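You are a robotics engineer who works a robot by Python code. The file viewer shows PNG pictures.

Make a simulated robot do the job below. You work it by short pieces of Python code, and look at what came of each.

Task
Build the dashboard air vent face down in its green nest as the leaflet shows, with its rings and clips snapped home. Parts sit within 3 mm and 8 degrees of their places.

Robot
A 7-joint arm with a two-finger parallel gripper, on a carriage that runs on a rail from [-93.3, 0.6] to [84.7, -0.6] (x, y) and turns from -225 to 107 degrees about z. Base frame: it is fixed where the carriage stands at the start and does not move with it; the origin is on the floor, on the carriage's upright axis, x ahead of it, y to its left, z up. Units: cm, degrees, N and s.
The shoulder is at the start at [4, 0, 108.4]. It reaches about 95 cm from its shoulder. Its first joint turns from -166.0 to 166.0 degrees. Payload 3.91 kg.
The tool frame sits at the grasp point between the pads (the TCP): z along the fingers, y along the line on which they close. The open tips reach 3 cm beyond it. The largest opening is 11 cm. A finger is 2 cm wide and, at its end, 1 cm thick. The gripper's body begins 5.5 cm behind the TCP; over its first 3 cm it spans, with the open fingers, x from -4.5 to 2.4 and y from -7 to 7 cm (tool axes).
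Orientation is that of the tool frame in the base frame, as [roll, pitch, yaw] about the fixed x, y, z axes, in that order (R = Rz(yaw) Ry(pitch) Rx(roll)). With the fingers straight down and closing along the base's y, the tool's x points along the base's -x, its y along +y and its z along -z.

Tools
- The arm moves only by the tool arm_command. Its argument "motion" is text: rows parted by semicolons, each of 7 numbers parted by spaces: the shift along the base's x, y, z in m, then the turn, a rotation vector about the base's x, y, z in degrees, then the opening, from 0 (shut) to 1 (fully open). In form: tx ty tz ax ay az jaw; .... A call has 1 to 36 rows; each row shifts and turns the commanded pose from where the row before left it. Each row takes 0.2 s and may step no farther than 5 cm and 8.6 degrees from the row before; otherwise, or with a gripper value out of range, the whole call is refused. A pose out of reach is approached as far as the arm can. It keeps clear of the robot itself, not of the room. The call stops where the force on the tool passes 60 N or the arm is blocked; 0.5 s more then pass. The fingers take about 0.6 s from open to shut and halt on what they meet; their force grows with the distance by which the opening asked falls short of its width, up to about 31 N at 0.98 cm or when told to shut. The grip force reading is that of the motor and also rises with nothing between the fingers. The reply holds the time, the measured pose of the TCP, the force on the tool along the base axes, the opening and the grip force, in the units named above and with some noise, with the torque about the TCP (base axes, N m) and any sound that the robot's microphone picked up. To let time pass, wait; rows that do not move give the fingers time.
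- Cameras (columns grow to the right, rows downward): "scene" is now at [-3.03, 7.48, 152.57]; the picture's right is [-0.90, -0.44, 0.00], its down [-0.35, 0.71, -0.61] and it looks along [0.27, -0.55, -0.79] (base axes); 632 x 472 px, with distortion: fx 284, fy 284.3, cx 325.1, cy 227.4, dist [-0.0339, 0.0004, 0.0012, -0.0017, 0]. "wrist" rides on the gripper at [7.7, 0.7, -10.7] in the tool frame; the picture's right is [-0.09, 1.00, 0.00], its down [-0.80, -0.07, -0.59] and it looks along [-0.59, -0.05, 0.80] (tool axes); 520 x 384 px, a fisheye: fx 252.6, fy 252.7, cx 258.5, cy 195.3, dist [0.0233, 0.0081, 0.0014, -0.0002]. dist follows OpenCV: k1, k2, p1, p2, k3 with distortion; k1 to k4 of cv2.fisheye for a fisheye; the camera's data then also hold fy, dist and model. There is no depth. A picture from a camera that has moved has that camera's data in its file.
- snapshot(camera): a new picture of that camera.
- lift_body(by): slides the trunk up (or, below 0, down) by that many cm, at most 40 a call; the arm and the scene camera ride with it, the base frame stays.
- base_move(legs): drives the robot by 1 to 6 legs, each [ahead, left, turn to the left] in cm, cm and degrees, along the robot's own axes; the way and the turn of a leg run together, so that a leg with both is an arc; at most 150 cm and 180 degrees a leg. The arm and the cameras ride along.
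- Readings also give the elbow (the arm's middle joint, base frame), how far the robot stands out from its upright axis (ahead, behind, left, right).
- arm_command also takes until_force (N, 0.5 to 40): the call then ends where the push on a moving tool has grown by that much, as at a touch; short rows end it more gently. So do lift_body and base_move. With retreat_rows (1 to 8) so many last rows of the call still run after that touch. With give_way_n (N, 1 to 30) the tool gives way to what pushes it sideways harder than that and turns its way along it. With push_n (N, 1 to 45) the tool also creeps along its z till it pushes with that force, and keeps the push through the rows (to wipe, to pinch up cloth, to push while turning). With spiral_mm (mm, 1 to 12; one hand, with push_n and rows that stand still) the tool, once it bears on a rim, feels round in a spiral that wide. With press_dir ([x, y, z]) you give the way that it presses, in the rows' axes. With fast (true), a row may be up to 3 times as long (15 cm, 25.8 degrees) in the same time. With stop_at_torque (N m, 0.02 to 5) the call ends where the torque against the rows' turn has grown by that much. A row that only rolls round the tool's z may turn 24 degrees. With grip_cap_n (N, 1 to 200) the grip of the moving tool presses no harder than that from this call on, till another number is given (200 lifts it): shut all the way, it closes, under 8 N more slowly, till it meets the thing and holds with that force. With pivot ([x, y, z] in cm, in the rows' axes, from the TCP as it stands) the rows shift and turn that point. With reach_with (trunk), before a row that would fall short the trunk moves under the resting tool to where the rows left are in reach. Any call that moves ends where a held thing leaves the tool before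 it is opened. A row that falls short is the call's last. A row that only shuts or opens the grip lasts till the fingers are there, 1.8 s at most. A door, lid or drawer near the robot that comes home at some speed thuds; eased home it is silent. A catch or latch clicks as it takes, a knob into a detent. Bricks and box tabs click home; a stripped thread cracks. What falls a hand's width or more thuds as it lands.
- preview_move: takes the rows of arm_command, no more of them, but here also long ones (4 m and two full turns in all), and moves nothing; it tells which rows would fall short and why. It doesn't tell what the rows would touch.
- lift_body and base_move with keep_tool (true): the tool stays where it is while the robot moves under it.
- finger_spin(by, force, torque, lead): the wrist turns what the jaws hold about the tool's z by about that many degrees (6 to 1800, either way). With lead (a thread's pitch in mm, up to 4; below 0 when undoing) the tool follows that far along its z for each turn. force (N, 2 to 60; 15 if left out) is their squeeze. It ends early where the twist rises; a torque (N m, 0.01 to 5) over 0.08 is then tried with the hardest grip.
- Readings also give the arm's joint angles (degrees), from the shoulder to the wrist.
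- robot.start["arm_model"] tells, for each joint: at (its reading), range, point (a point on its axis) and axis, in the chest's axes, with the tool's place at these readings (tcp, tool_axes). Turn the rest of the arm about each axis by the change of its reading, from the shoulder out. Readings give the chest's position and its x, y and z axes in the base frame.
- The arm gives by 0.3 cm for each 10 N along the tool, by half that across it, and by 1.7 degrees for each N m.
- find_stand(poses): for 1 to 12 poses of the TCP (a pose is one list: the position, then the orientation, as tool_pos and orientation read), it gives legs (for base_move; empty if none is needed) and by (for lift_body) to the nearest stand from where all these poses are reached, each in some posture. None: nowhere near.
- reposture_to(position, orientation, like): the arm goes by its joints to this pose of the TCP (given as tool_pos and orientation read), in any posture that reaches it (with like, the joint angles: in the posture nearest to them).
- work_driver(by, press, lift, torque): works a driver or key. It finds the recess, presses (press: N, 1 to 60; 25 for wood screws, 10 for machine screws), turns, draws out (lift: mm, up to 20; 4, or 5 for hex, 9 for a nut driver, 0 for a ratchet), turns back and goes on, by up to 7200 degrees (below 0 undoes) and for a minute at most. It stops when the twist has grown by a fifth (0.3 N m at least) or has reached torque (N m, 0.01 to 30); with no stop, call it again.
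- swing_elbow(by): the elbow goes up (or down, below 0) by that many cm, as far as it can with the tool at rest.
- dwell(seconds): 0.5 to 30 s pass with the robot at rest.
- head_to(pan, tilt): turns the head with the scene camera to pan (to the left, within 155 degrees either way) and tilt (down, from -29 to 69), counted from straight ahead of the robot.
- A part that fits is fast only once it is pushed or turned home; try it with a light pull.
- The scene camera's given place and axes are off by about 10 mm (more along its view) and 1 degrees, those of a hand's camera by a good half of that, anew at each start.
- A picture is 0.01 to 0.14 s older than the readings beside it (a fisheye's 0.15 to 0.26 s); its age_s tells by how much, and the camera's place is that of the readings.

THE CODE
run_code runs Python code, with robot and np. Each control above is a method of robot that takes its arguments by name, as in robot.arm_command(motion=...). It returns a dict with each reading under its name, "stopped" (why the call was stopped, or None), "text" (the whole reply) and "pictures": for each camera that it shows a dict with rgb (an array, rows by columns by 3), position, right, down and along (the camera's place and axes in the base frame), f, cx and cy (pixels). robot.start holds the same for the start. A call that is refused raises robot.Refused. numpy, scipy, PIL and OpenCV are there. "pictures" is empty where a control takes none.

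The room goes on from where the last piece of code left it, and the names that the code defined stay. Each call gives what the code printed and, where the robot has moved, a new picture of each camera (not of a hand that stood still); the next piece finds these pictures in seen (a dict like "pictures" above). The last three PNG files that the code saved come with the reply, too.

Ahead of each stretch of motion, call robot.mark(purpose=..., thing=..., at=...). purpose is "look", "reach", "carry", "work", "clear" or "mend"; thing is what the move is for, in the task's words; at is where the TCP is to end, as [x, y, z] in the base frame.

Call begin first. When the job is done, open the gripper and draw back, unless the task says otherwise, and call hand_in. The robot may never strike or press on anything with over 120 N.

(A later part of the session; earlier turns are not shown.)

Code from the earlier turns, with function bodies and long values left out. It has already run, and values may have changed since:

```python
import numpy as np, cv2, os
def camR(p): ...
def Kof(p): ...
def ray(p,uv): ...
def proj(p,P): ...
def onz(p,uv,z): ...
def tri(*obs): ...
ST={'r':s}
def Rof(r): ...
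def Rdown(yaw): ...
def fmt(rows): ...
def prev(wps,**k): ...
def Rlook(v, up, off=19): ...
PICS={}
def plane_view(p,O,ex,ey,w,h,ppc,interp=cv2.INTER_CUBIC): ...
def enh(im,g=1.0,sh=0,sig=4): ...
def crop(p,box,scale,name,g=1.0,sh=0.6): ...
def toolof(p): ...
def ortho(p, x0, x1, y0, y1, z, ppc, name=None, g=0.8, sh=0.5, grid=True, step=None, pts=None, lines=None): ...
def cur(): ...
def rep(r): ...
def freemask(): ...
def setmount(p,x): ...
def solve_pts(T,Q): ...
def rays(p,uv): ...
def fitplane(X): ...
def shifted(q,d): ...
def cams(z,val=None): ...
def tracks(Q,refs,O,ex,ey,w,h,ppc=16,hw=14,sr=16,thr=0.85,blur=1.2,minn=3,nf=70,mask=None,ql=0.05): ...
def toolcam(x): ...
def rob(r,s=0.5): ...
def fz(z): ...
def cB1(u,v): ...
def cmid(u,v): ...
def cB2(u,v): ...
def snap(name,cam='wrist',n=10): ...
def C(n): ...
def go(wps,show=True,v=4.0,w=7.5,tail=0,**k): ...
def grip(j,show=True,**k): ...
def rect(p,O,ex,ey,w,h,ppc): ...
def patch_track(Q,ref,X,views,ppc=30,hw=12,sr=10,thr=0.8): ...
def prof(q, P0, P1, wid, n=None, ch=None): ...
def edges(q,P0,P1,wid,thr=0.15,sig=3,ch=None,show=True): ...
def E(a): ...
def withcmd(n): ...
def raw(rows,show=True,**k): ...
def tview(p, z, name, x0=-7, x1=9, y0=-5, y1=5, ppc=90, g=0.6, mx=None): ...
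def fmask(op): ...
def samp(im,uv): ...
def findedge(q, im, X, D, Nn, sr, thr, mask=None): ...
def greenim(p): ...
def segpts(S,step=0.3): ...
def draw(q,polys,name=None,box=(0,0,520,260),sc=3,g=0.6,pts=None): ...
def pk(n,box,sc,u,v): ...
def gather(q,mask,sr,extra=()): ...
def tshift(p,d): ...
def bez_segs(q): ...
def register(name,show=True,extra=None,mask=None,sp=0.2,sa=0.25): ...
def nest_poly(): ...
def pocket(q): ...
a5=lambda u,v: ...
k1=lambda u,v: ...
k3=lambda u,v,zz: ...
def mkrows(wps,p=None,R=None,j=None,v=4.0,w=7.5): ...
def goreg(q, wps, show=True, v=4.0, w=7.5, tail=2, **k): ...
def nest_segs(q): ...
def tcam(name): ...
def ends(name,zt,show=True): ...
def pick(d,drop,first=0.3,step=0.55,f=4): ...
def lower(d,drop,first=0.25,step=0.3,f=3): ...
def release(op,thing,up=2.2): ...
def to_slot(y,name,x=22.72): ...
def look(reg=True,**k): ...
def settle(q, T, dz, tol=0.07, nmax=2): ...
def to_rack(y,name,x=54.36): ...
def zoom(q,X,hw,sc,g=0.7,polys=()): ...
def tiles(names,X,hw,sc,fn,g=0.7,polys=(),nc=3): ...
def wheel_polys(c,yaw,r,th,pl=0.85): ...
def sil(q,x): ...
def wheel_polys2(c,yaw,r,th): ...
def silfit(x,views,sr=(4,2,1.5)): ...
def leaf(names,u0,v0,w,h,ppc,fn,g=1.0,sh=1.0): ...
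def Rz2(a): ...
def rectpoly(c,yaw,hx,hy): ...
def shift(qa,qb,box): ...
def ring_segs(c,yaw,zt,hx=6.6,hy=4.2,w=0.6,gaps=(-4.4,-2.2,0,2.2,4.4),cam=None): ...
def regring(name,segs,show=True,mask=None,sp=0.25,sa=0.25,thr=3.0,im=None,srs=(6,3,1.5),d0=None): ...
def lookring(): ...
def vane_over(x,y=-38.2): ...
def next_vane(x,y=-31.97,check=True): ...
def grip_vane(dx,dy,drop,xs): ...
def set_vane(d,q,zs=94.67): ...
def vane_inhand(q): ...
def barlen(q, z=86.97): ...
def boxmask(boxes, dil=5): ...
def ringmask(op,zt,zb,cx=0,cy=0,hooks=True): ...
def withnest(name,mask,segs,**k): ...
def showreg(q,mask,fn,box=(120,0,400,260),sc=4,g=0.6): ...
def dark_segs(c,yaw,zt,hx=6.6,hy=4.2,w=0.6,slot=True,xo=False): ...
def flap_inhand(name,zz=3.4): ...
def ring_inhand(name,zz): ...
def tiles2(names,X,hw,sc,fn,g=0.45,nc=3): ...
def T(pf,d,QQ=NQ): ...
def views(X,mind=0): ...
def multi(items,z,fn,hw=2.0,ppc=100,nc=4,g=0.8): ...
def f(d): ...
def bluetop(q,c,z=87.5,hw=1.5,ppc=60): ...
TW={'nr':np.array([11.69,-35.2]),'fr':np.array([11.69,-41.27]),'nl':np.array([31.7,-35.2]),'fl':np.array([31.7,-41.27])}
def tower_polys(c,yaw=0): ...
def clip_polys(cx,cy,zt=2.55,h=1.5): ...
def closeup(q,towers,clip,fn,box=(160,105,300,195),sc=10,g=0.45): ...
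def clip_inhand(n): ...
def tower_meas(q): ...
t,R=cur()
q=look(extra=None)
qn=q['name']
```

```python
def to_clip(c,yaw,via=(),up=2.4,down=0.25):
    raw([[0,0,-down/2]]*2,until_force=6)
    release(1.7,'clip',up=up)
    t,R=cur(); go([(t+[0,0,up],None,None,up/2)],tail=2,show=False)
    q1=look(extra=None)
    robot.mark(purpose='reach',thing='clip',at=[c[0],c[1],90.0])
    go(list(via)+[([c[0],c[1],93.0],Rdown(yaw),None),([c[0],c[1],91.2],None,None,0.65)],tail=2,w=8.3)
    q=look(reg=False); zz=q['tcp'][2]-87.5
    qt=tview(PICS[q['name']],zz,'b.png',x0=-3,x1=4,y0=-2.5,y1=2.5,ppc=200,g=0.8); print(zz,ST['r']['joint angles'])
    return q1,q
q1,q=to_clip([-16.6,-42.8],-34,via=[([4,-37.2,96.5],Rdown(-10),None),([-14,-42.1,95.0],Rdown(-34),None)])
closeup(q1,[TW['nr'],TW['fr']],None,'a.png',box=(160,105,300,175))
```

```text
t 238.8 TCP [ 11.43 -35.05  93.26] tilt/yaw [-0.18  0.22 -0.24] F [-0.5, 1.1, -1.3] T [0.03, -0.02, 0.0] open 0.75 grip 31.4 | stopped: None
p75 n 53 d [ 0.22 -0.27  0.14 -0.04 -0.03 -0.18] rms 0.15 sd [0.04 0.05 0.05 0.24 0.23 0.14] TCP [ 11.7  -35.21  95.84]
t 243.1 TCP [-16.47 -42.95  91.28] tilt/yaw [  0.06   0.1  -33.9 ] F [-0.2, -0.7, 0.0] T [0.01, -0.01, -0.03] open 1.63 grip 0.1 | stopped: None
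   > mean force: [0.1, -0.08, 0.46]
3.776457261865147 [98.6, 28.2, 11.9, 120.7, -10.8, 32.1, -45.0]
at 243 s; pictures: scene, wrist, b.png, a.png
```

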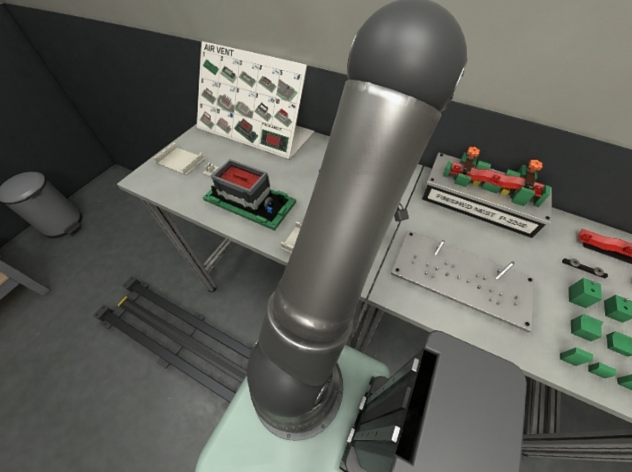

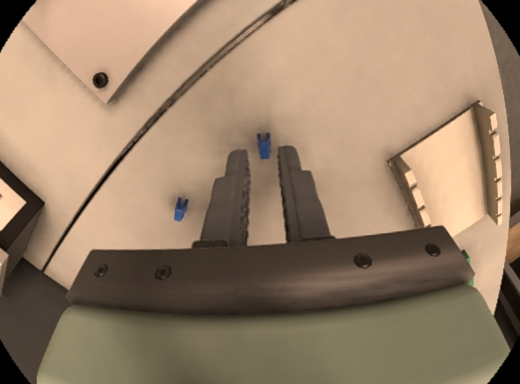

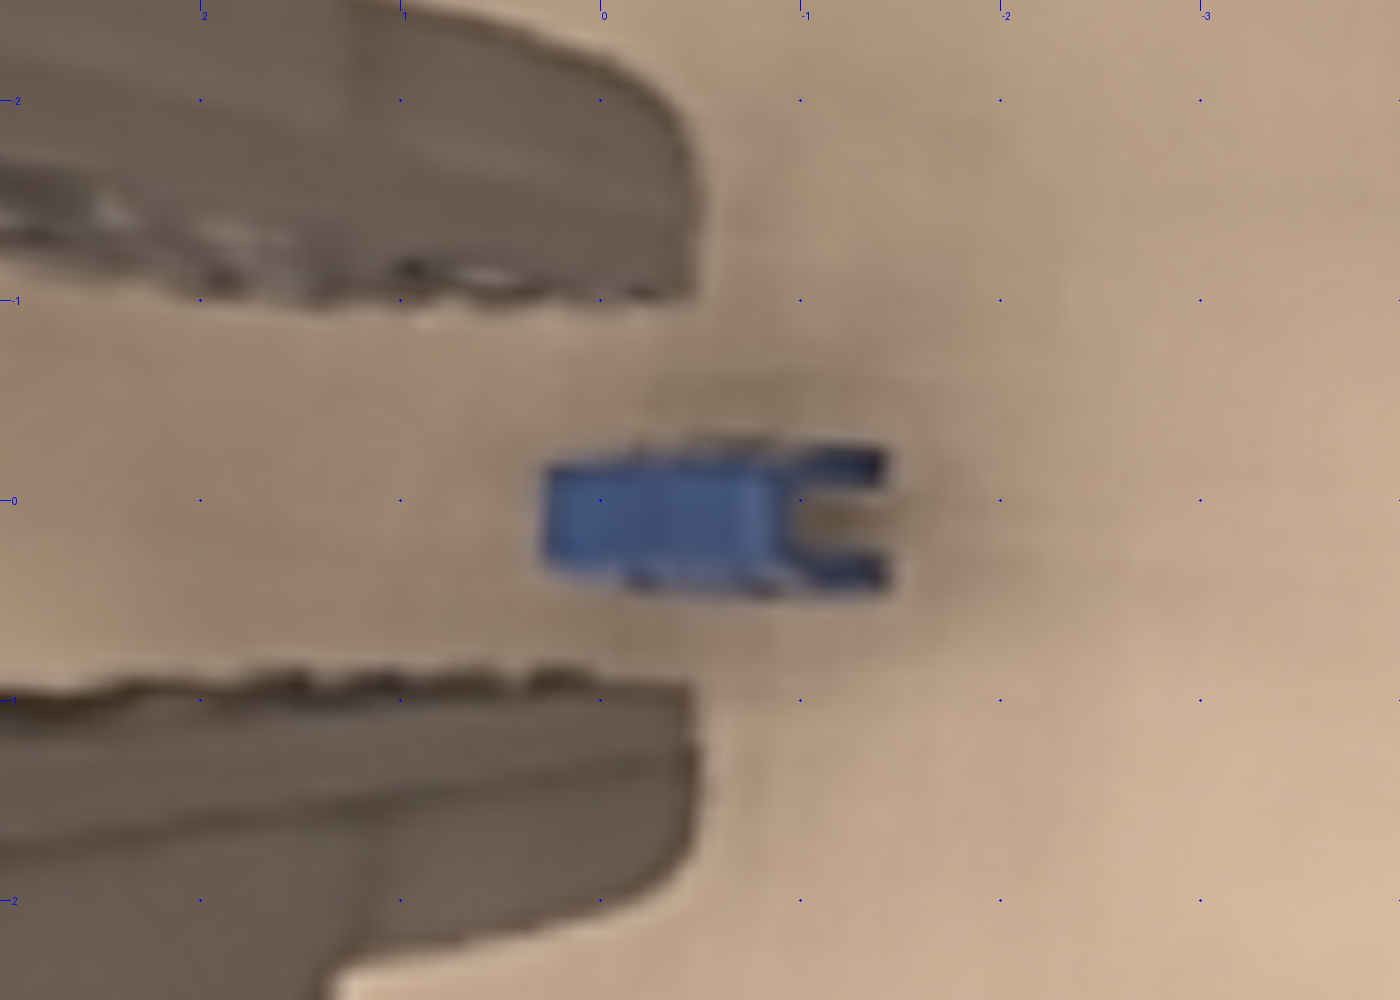

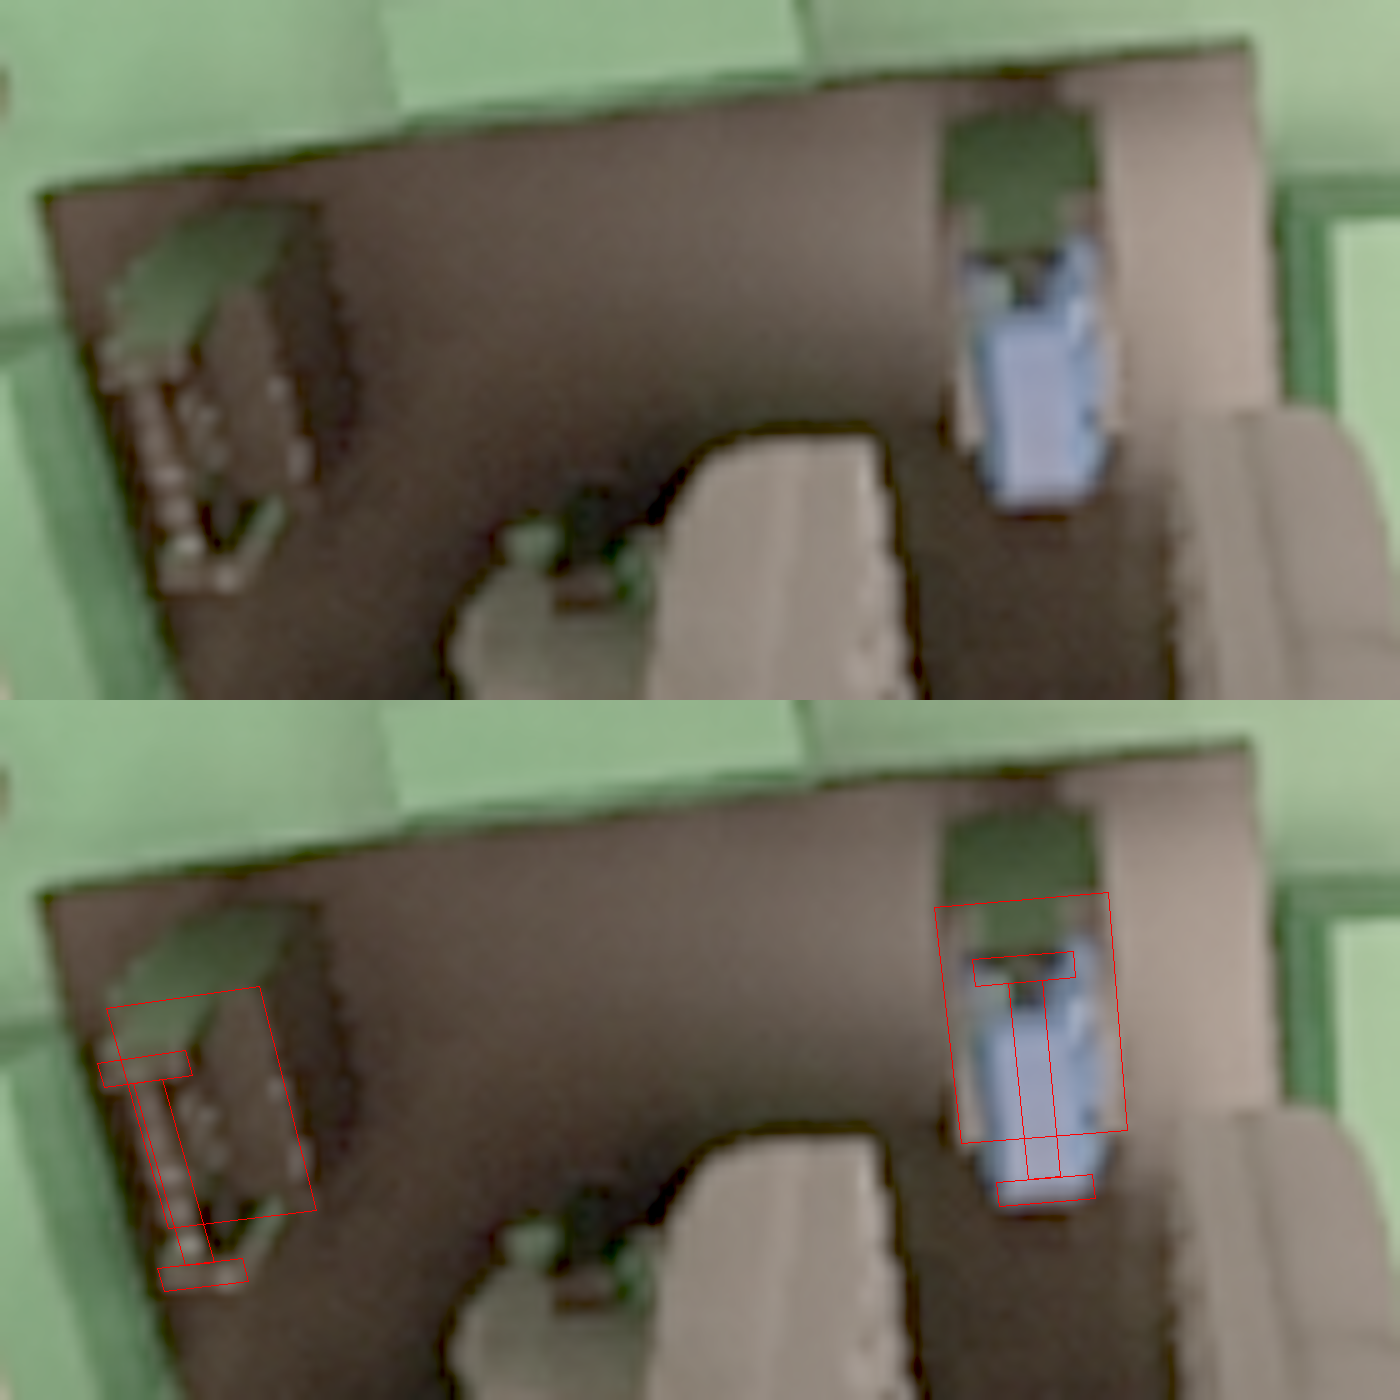

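```python
def tv2w(dx,dy,yaw): 
    a=np.radians(yaw); return [dx*np.cos(a)-dy*np.sin(a),dx*np.sin(a)+dy*np.cos(a)]
r=pick(tv2w(-0.23,0.12,-34),1.35,step=0.4,f=3)
q=look(reg=False); clip_inhand(q['name'])
qt=tview(PICS[q['name']],2.55,'a.png',x0=-3,x1=4,y0=-2.5,y1=2.5,ppc=200,g=0.8)
multi([(n,(-16.5,-51.5)) for n in ('p76','p77','p60')],87.55,'b.png',nc=3)
```

```text
t 244.3 TCP [-16.75 -42.67  89.81] tilt/yaw [  0.02   0.1  -33.8 ] F [0.2, -0.4, -0.6] T [0.01, -0.02, 0.0] open 1.63 grip 0.1 | stopped: None
t 244.9 TCP [-16.75 -42.67  89.81] tilt/yaw [  0.     0.1  -33.81] F [-0.2, -0.2, -0.7] T [0.01, 0.01, -0.03] open 0.74 grip 31.5 | stopped: None
   > mean force: [0.07, 0.22, 0.0]
[(-0.46, 1.9), (-0.22, -1.9), (0.15, 1.9), (0.4, -1.9)]
[(-0.47, 2.0), (-0.42, 2.0)]
[(-0.46, 2.2), (0.68, 3.7)]
at 245 s; pictures: scene, wrist, a.png, b.png
```

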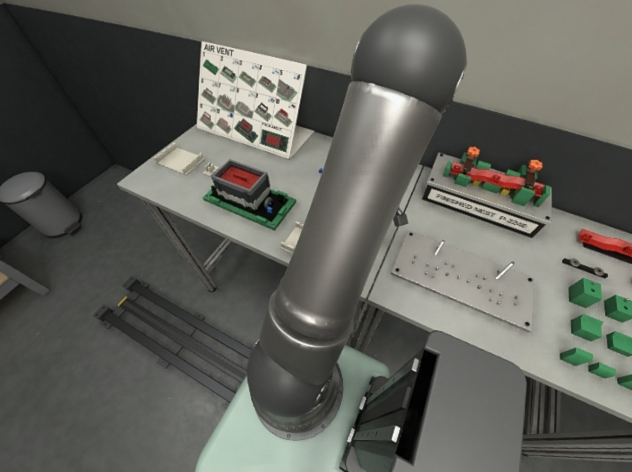

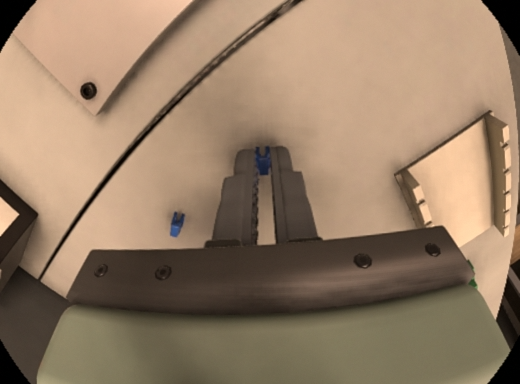

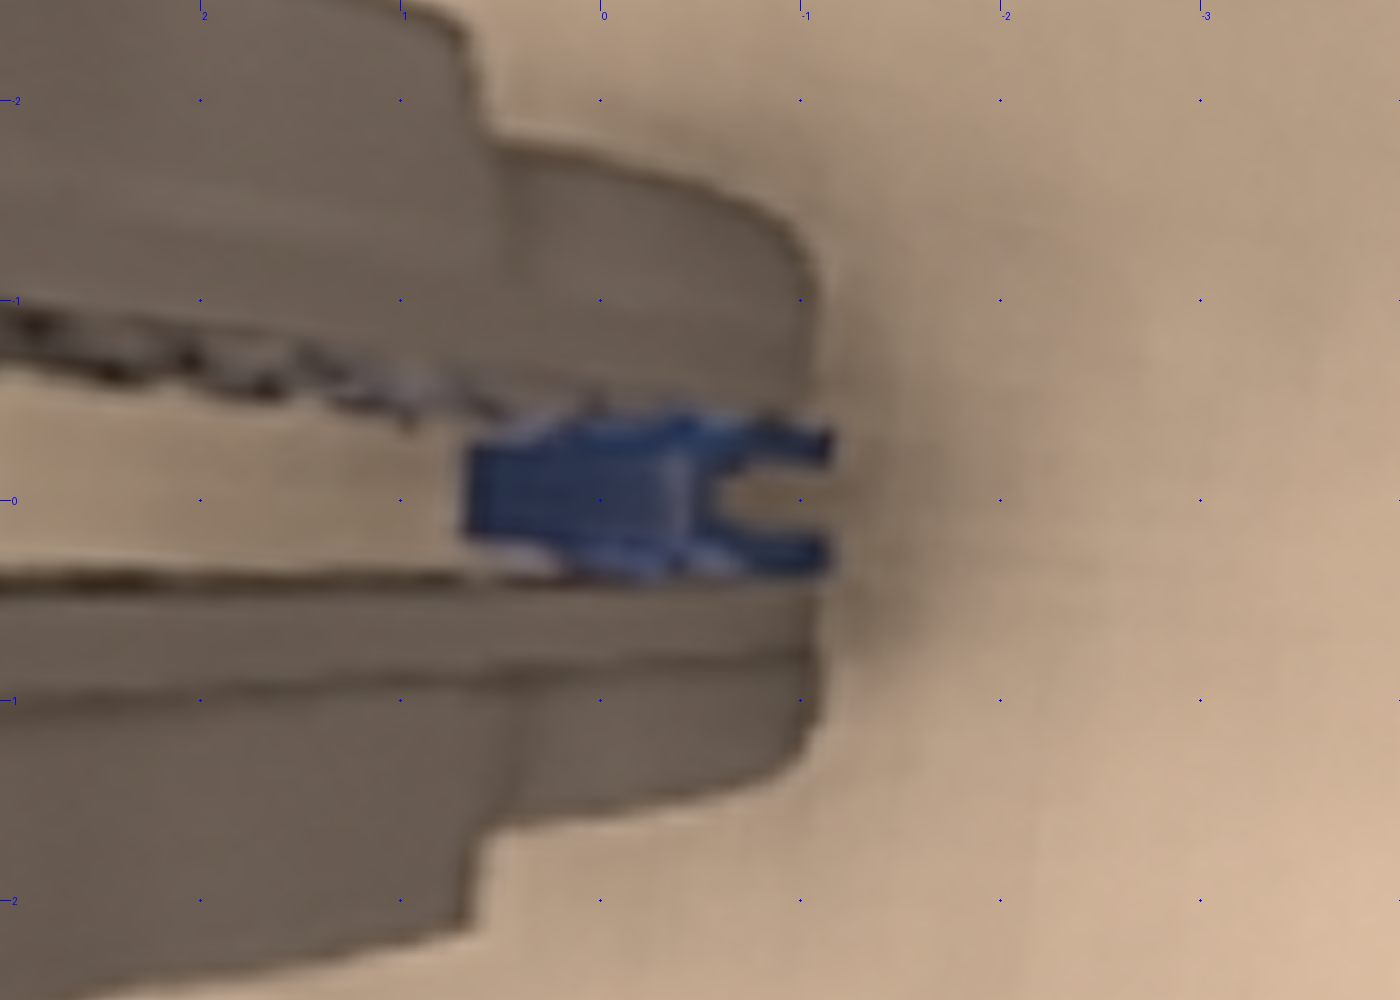

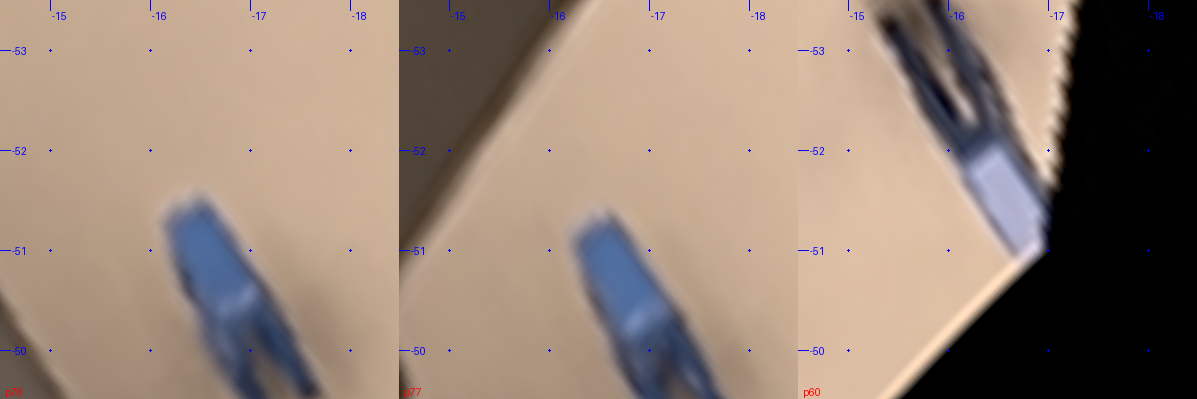

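```python
robot.mark(purpose='carry',thing='clip',at=[11.57,-41.23,93.4])
t,R=cur()
go([(t+[0,0,2.0],None,None,2.0),([-12,-42.4,95.5],Rdown(-27),None),([9.5,-41.2,96.6],Rdown(0),None),([11.42,-41.1,96.2],None,None),([11.42,-41.1,94.8],None,None,0.5)],tail=2)
q=look(extra=None); qn=q['name']
closeup(q,[TW['nr'],TW['fr']],(0.12,-0.04),'a.png',box=(225,105,365,180)); tower_meas(q); clip_inhand(qn)
```

```text
t 248.0 TCP [ 11.45 -41.04  94.82] tilt/yaw [ 0.01  0.07 -0.04] F [-0.1, 0.7, 1.2] T [-0.02, -0.02, 0.04] open 0.74 grip 31.3 | stopped: None
   > mean force: [-0.52, -0.15, 0.01]
p78 n 54 d [ 0.26 -0.26  0.08 -0.05 -0.01 -0.11] rms 0.14 sd [0.04 0.04 0.05 0.24 0.23 0.13] TCP [ 11.7  -41.31  94.91]
zz 4.55
[(-0.42, 1.2), (-0.31, 0.5), (-0.02, -1.4), (0.05, -1.0), (0.2, 1.6), (0.29, -0.5), (0.43, 0.4), (0.66, 1.7)]
[(-0.45, -2.4), (-0.24, 2.4), (-0.11, -0.9), (0.39, -1.0), (0.64, 4.0)]
[(-0.39, -1.7), (0.64, 3.9)]
[(-0.93, -1.7), (-0.76, 1.5), (-0.33, 0.6), (-0.25, 0.9)]
[(-0.47, 2.2), (-0.21, -2.3), (0.09, 1.8), (0.4, -2.2)]
[(-0.47, 2.3)]
[(-0.74, -1.7), (-0.62, 2.5), (0.7, -3.7)]
at 248 s; pictures: scene, wrist, a.png
```

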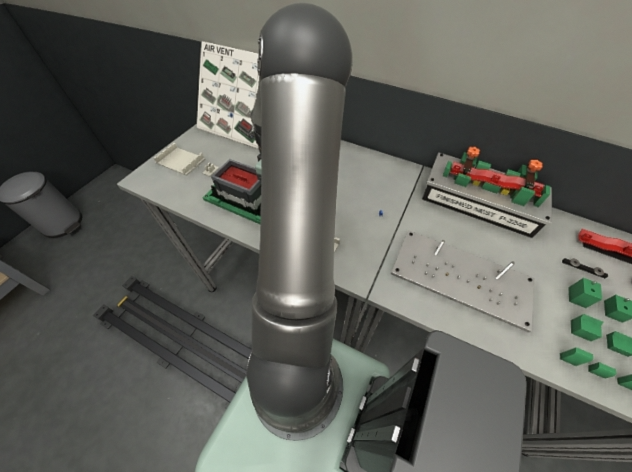

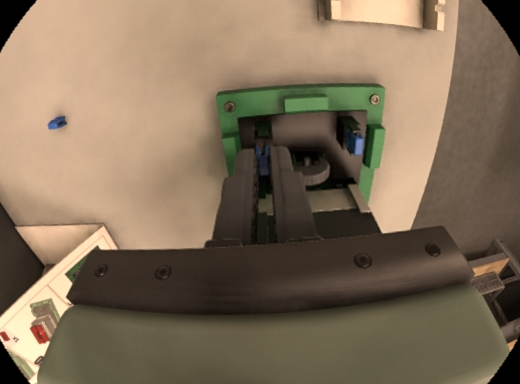

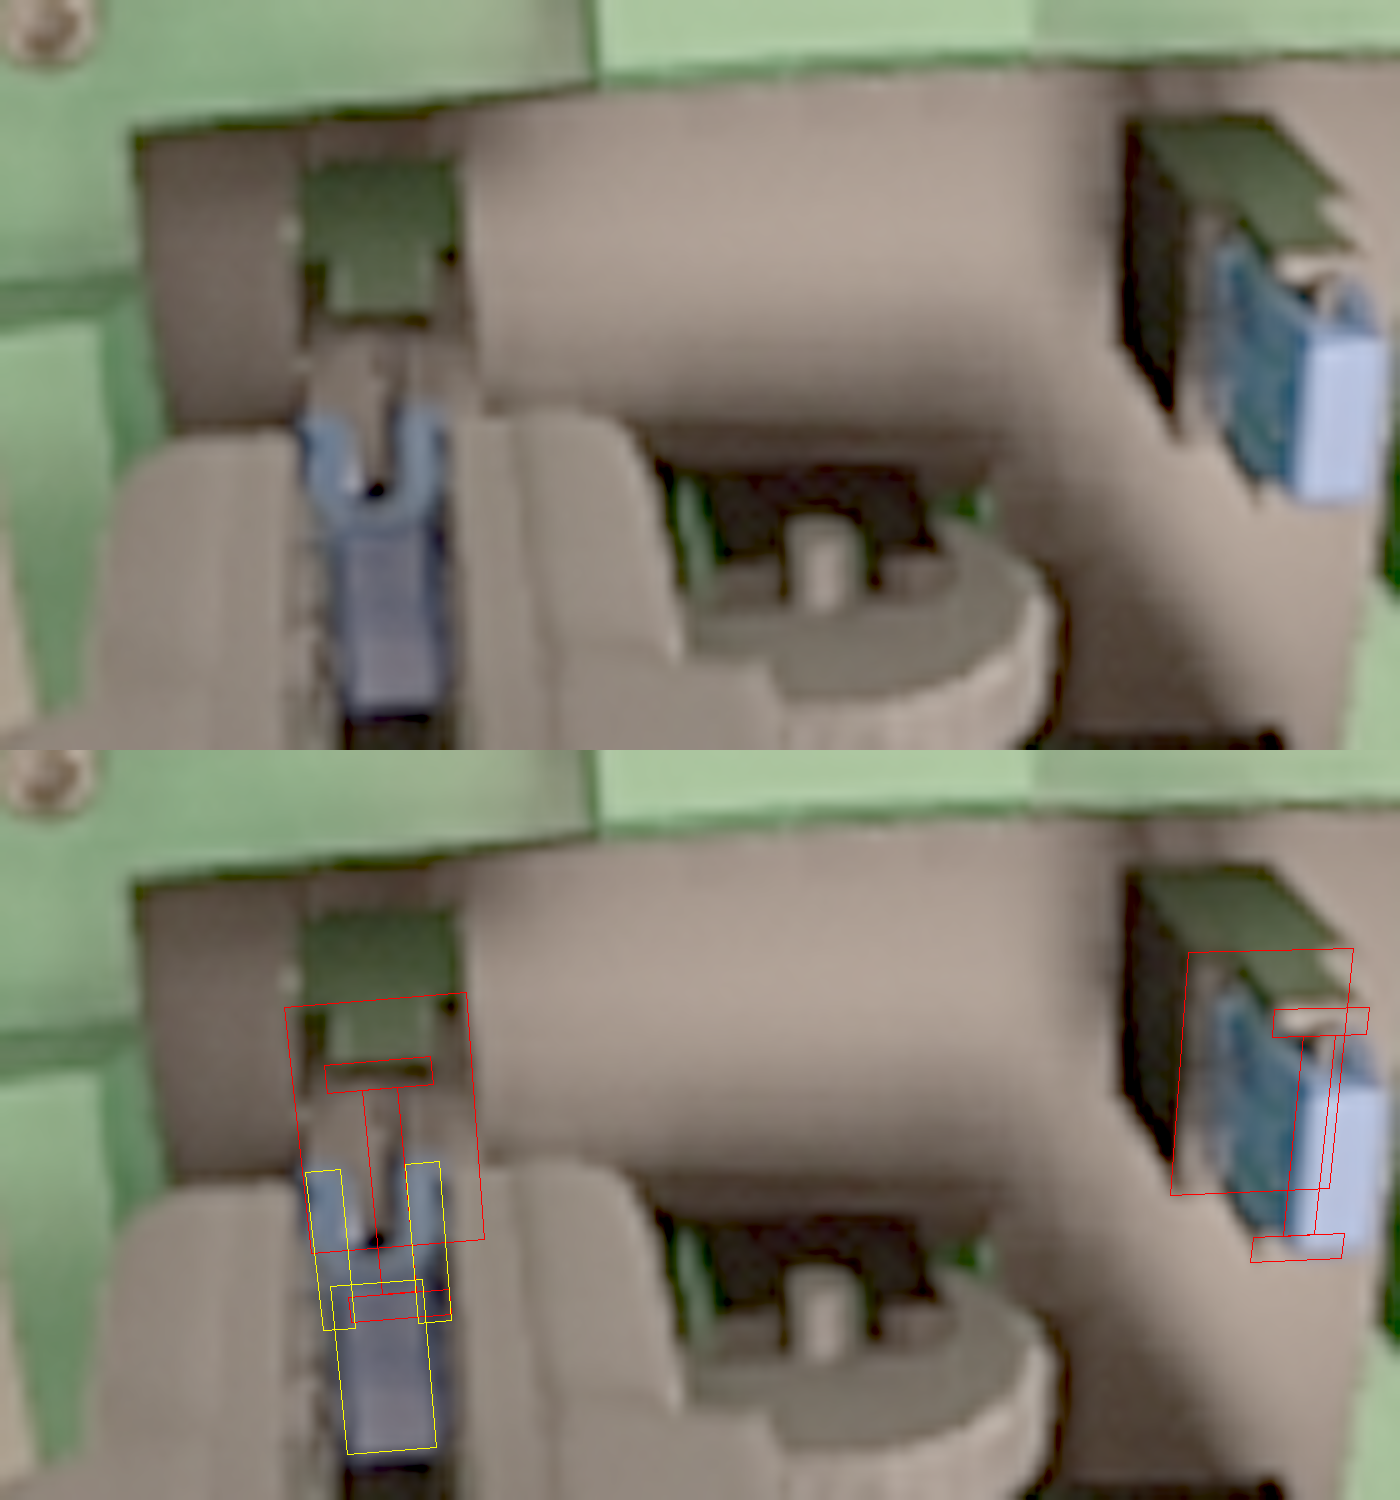

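```python
raw([[-0.13,0.10,-0.22],[0,0,0],[0,0,0]],until_force=2.5)
q=look(extra=None); qn=q['name']
closeup(q,[TW['nr'],TW['fr']],(0.13,-0.04),'a.png',box=(225,105,365,180)); tower_meas(q)
```

```text
t 248.8 TCP [ 11.34 -41.08  94.61] tilt/yaw [ 0.03  0.03 -0.06] F [0.5, 0.4, 0.6] T [0.02, 0.0, -0.03] open 0.74 grip 30.8 | stopped: None
   > mean force: [0.14, -0.06, 0.39]
p79 n 54 d [ 0.2  -0.17  0.05 -0.03 -0.   -0.11] rms 0.10 sd [0.04 0.04 0.05 0.24 0.23 0.13] TCP [ 11.55 -41.25  94.66]
zz 4.30
[(-0.57, -0.8), (-0.26, 0.6), (-0.21, 0.6), (-0.06, -1.6), (0.03, 2.2), (0.18, -1.9), (0.41, 1.2), (0.58, 2.9)]
[(-0.51, -3.0), (-0.31, 2.9), (0.59, 4.9)]
[(-0.46, -1.5), (0.57, 3.6)]
[(-0.77, -1.5), (-0.61, 1.5), (-0.52, 0.9), (-0.44, 1.2), (-0.38, 1.4)]
at 249 s; pictures: scene, wrist, a.png
```

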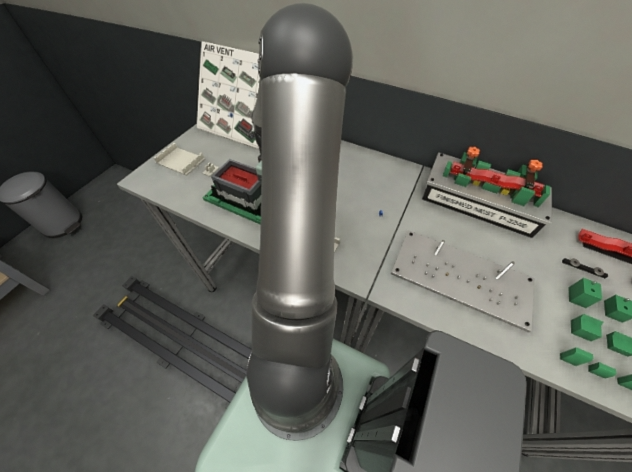

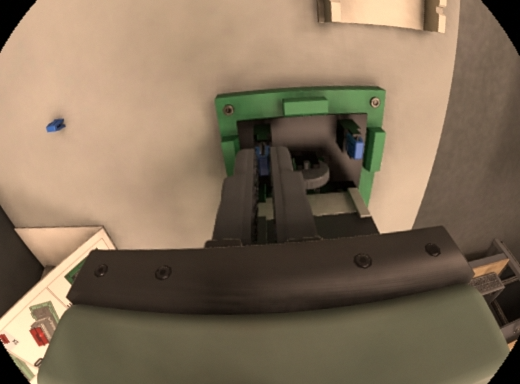

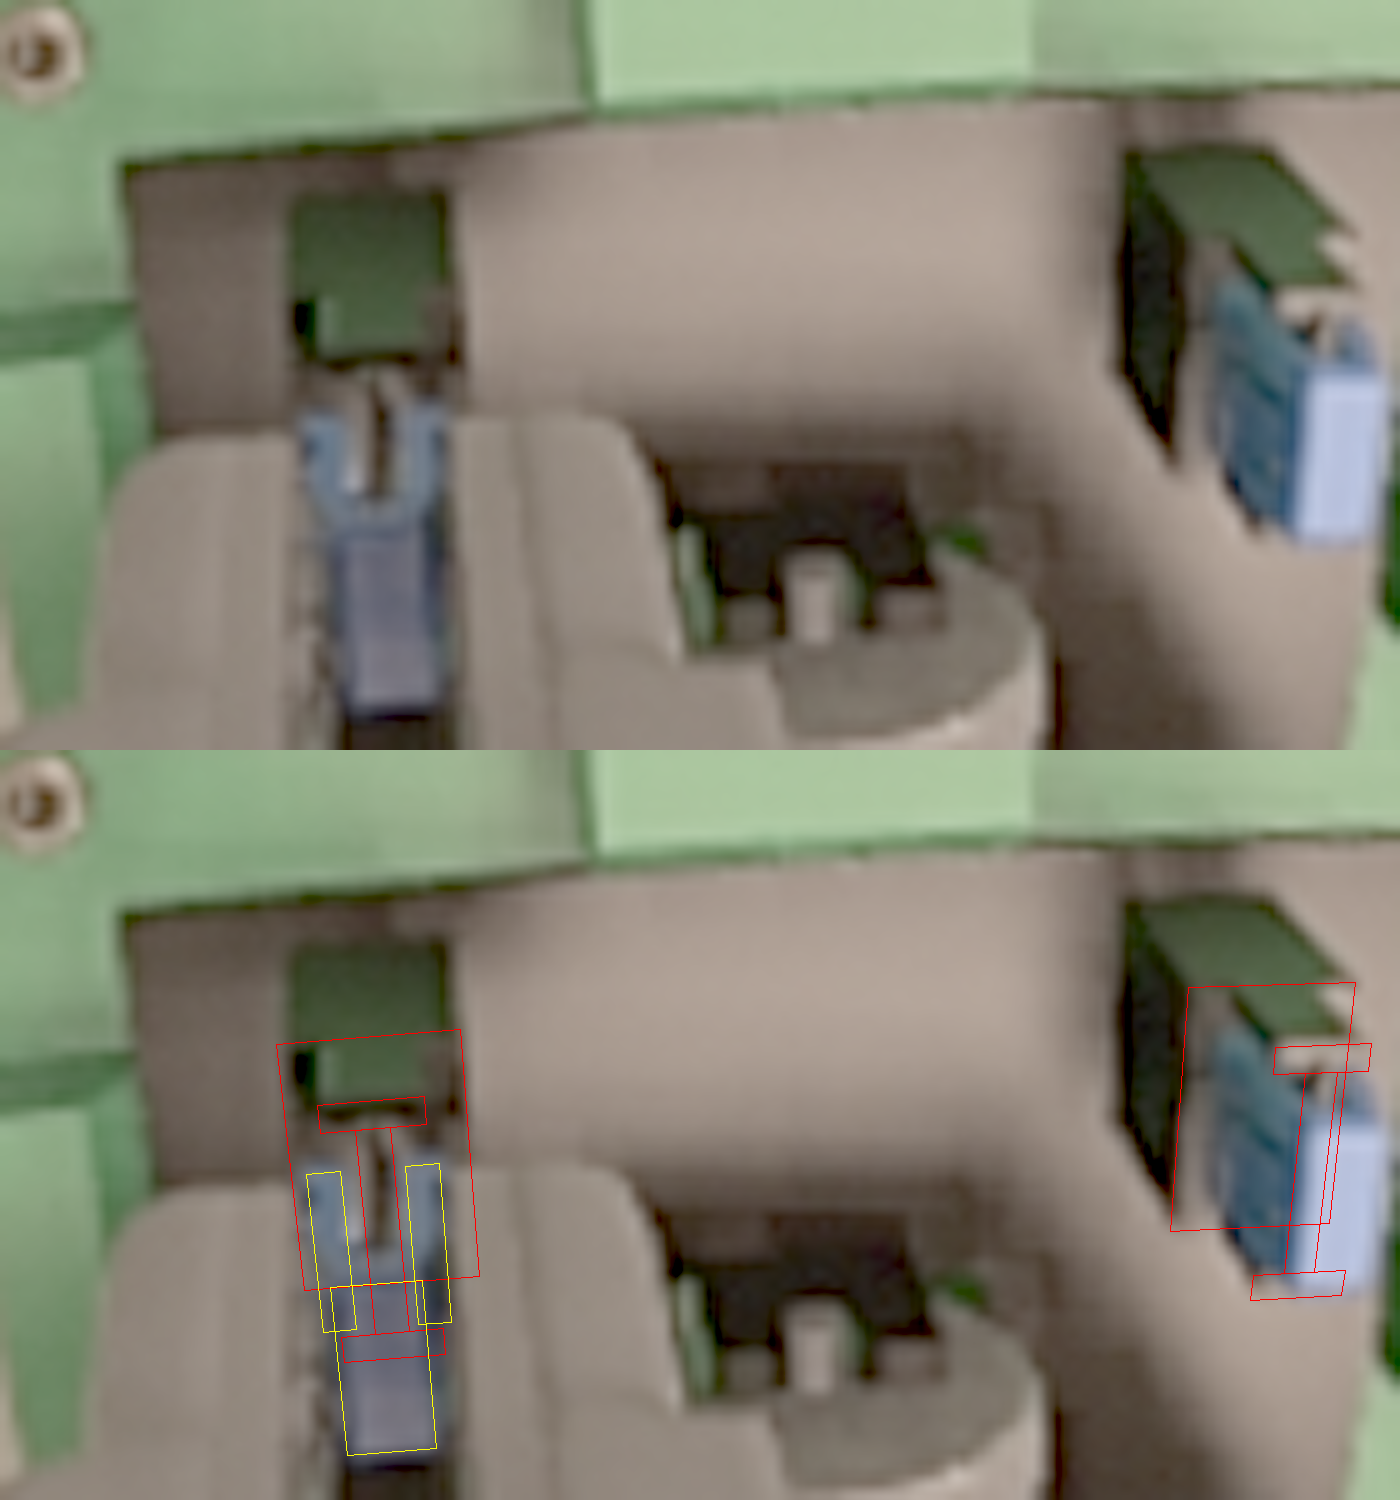

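```python
def seat_clip(d,q,tw,cl,box):
    r=lower(d,q['tcp'][2]-93.1,first=0.15,step=0.22,f=5); snapped='snap' in r['text']
    q=look(extra=None)
    if q['tcp'][2]>94.0:
        print('stopped high'); closeup(q,tw,cl,'a.png',box=box); return q,False
    t,R=cur(); robot.mark(purpose='work',thing='clip',at=list(t-[0,0,0.4]))
    r=raw([[0,0,0]]*5,push_n=18); snapped|='snap' in r['text']
    q=look(extra=None); clip_inhand(q['name']); closeup(q,tw,cl,'a.png',box=box)
    if not snapped: print('no snap'); return q,False
    r=raw([[0,0,0.3]]*3+[[0,0,0]]*3)
    q=look(extra=None); closeup(q,tw,cl,'b.png',box=box); return q,True
q,ok=seat_clip([0.0,0.03],q,[TW['nr'],TW['fr']],(0.13,-0.04),(225,110,375,185)); print(ok)
```

```text
t 251.3 TCP [ 11.43 -40.98  93.33] tilt/yaw [ 0.07  0.13 -0.01] F [1.1, 0.1, 0.6] T [0.01, -0.03, -0.01] open 0.74 grip 31.1 | stopped: None
   > mean force: [0.19, -0.59, 0.03]
   > a touch in row 9; it went on from row 10
   > heard: snap
p80 n 54 d [ 0.2  -0.21  0.08 -0.03  0.03 -0.13] rms 0.08 sd [0.03 0.04 0.05 0.24 0.22 0.13] TCP [ 11.62 -41.19  93.41]
t 252.5 TCP [ 11.44 -40.98  93.06] tilt/yaw [-0.15 -0.01 -0.05] F [-1.1, 2.6, 16.9] T [0.05, 0.05, -0.02] open 0.74 grip 31.3 | stopped: None
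   > mean force: [-0.96, 1.37, 13.27]
p81 n 54 d [ 0.19 -0.19  0.14 -0.02  0.03 -0.1 ] rms 0.08 sd [0.03 0.04 0.04 0.24 0.22 0.13] TCP [ 11.63 -41.18  93.2 ]
[(-0.52, 1.0), (-0.33, -0.5), (0.22, 0.9), (0.45, -1.3)]
[(-0.41, 0.4), (-0.07, 0.7)]
[(-0.49, 2.6), (0.85, -2.9)]
t 253.8 TCP [ 11.42 -41.    93.29] tilt/yaw [ 0.14  0.04 -0.04] F [0.5, -0.4, -2.9] T [0.02, -0.01, -0.02] open 0.74 grip 31.2 | stopped: None
   > mean force: [0.58, -0.03, -1.95]
p82 n 54 d [ 0.22 -0.19 -0.01 -0.05  0.02 -0.11] rms 0.05 sd [0.03 0.04 0.04 0.24 0.22 0.12] TCP [ 11.64 -41.19  93.28]
True
at 254 s; pictures: scene, wrist, a.png, b.png
```

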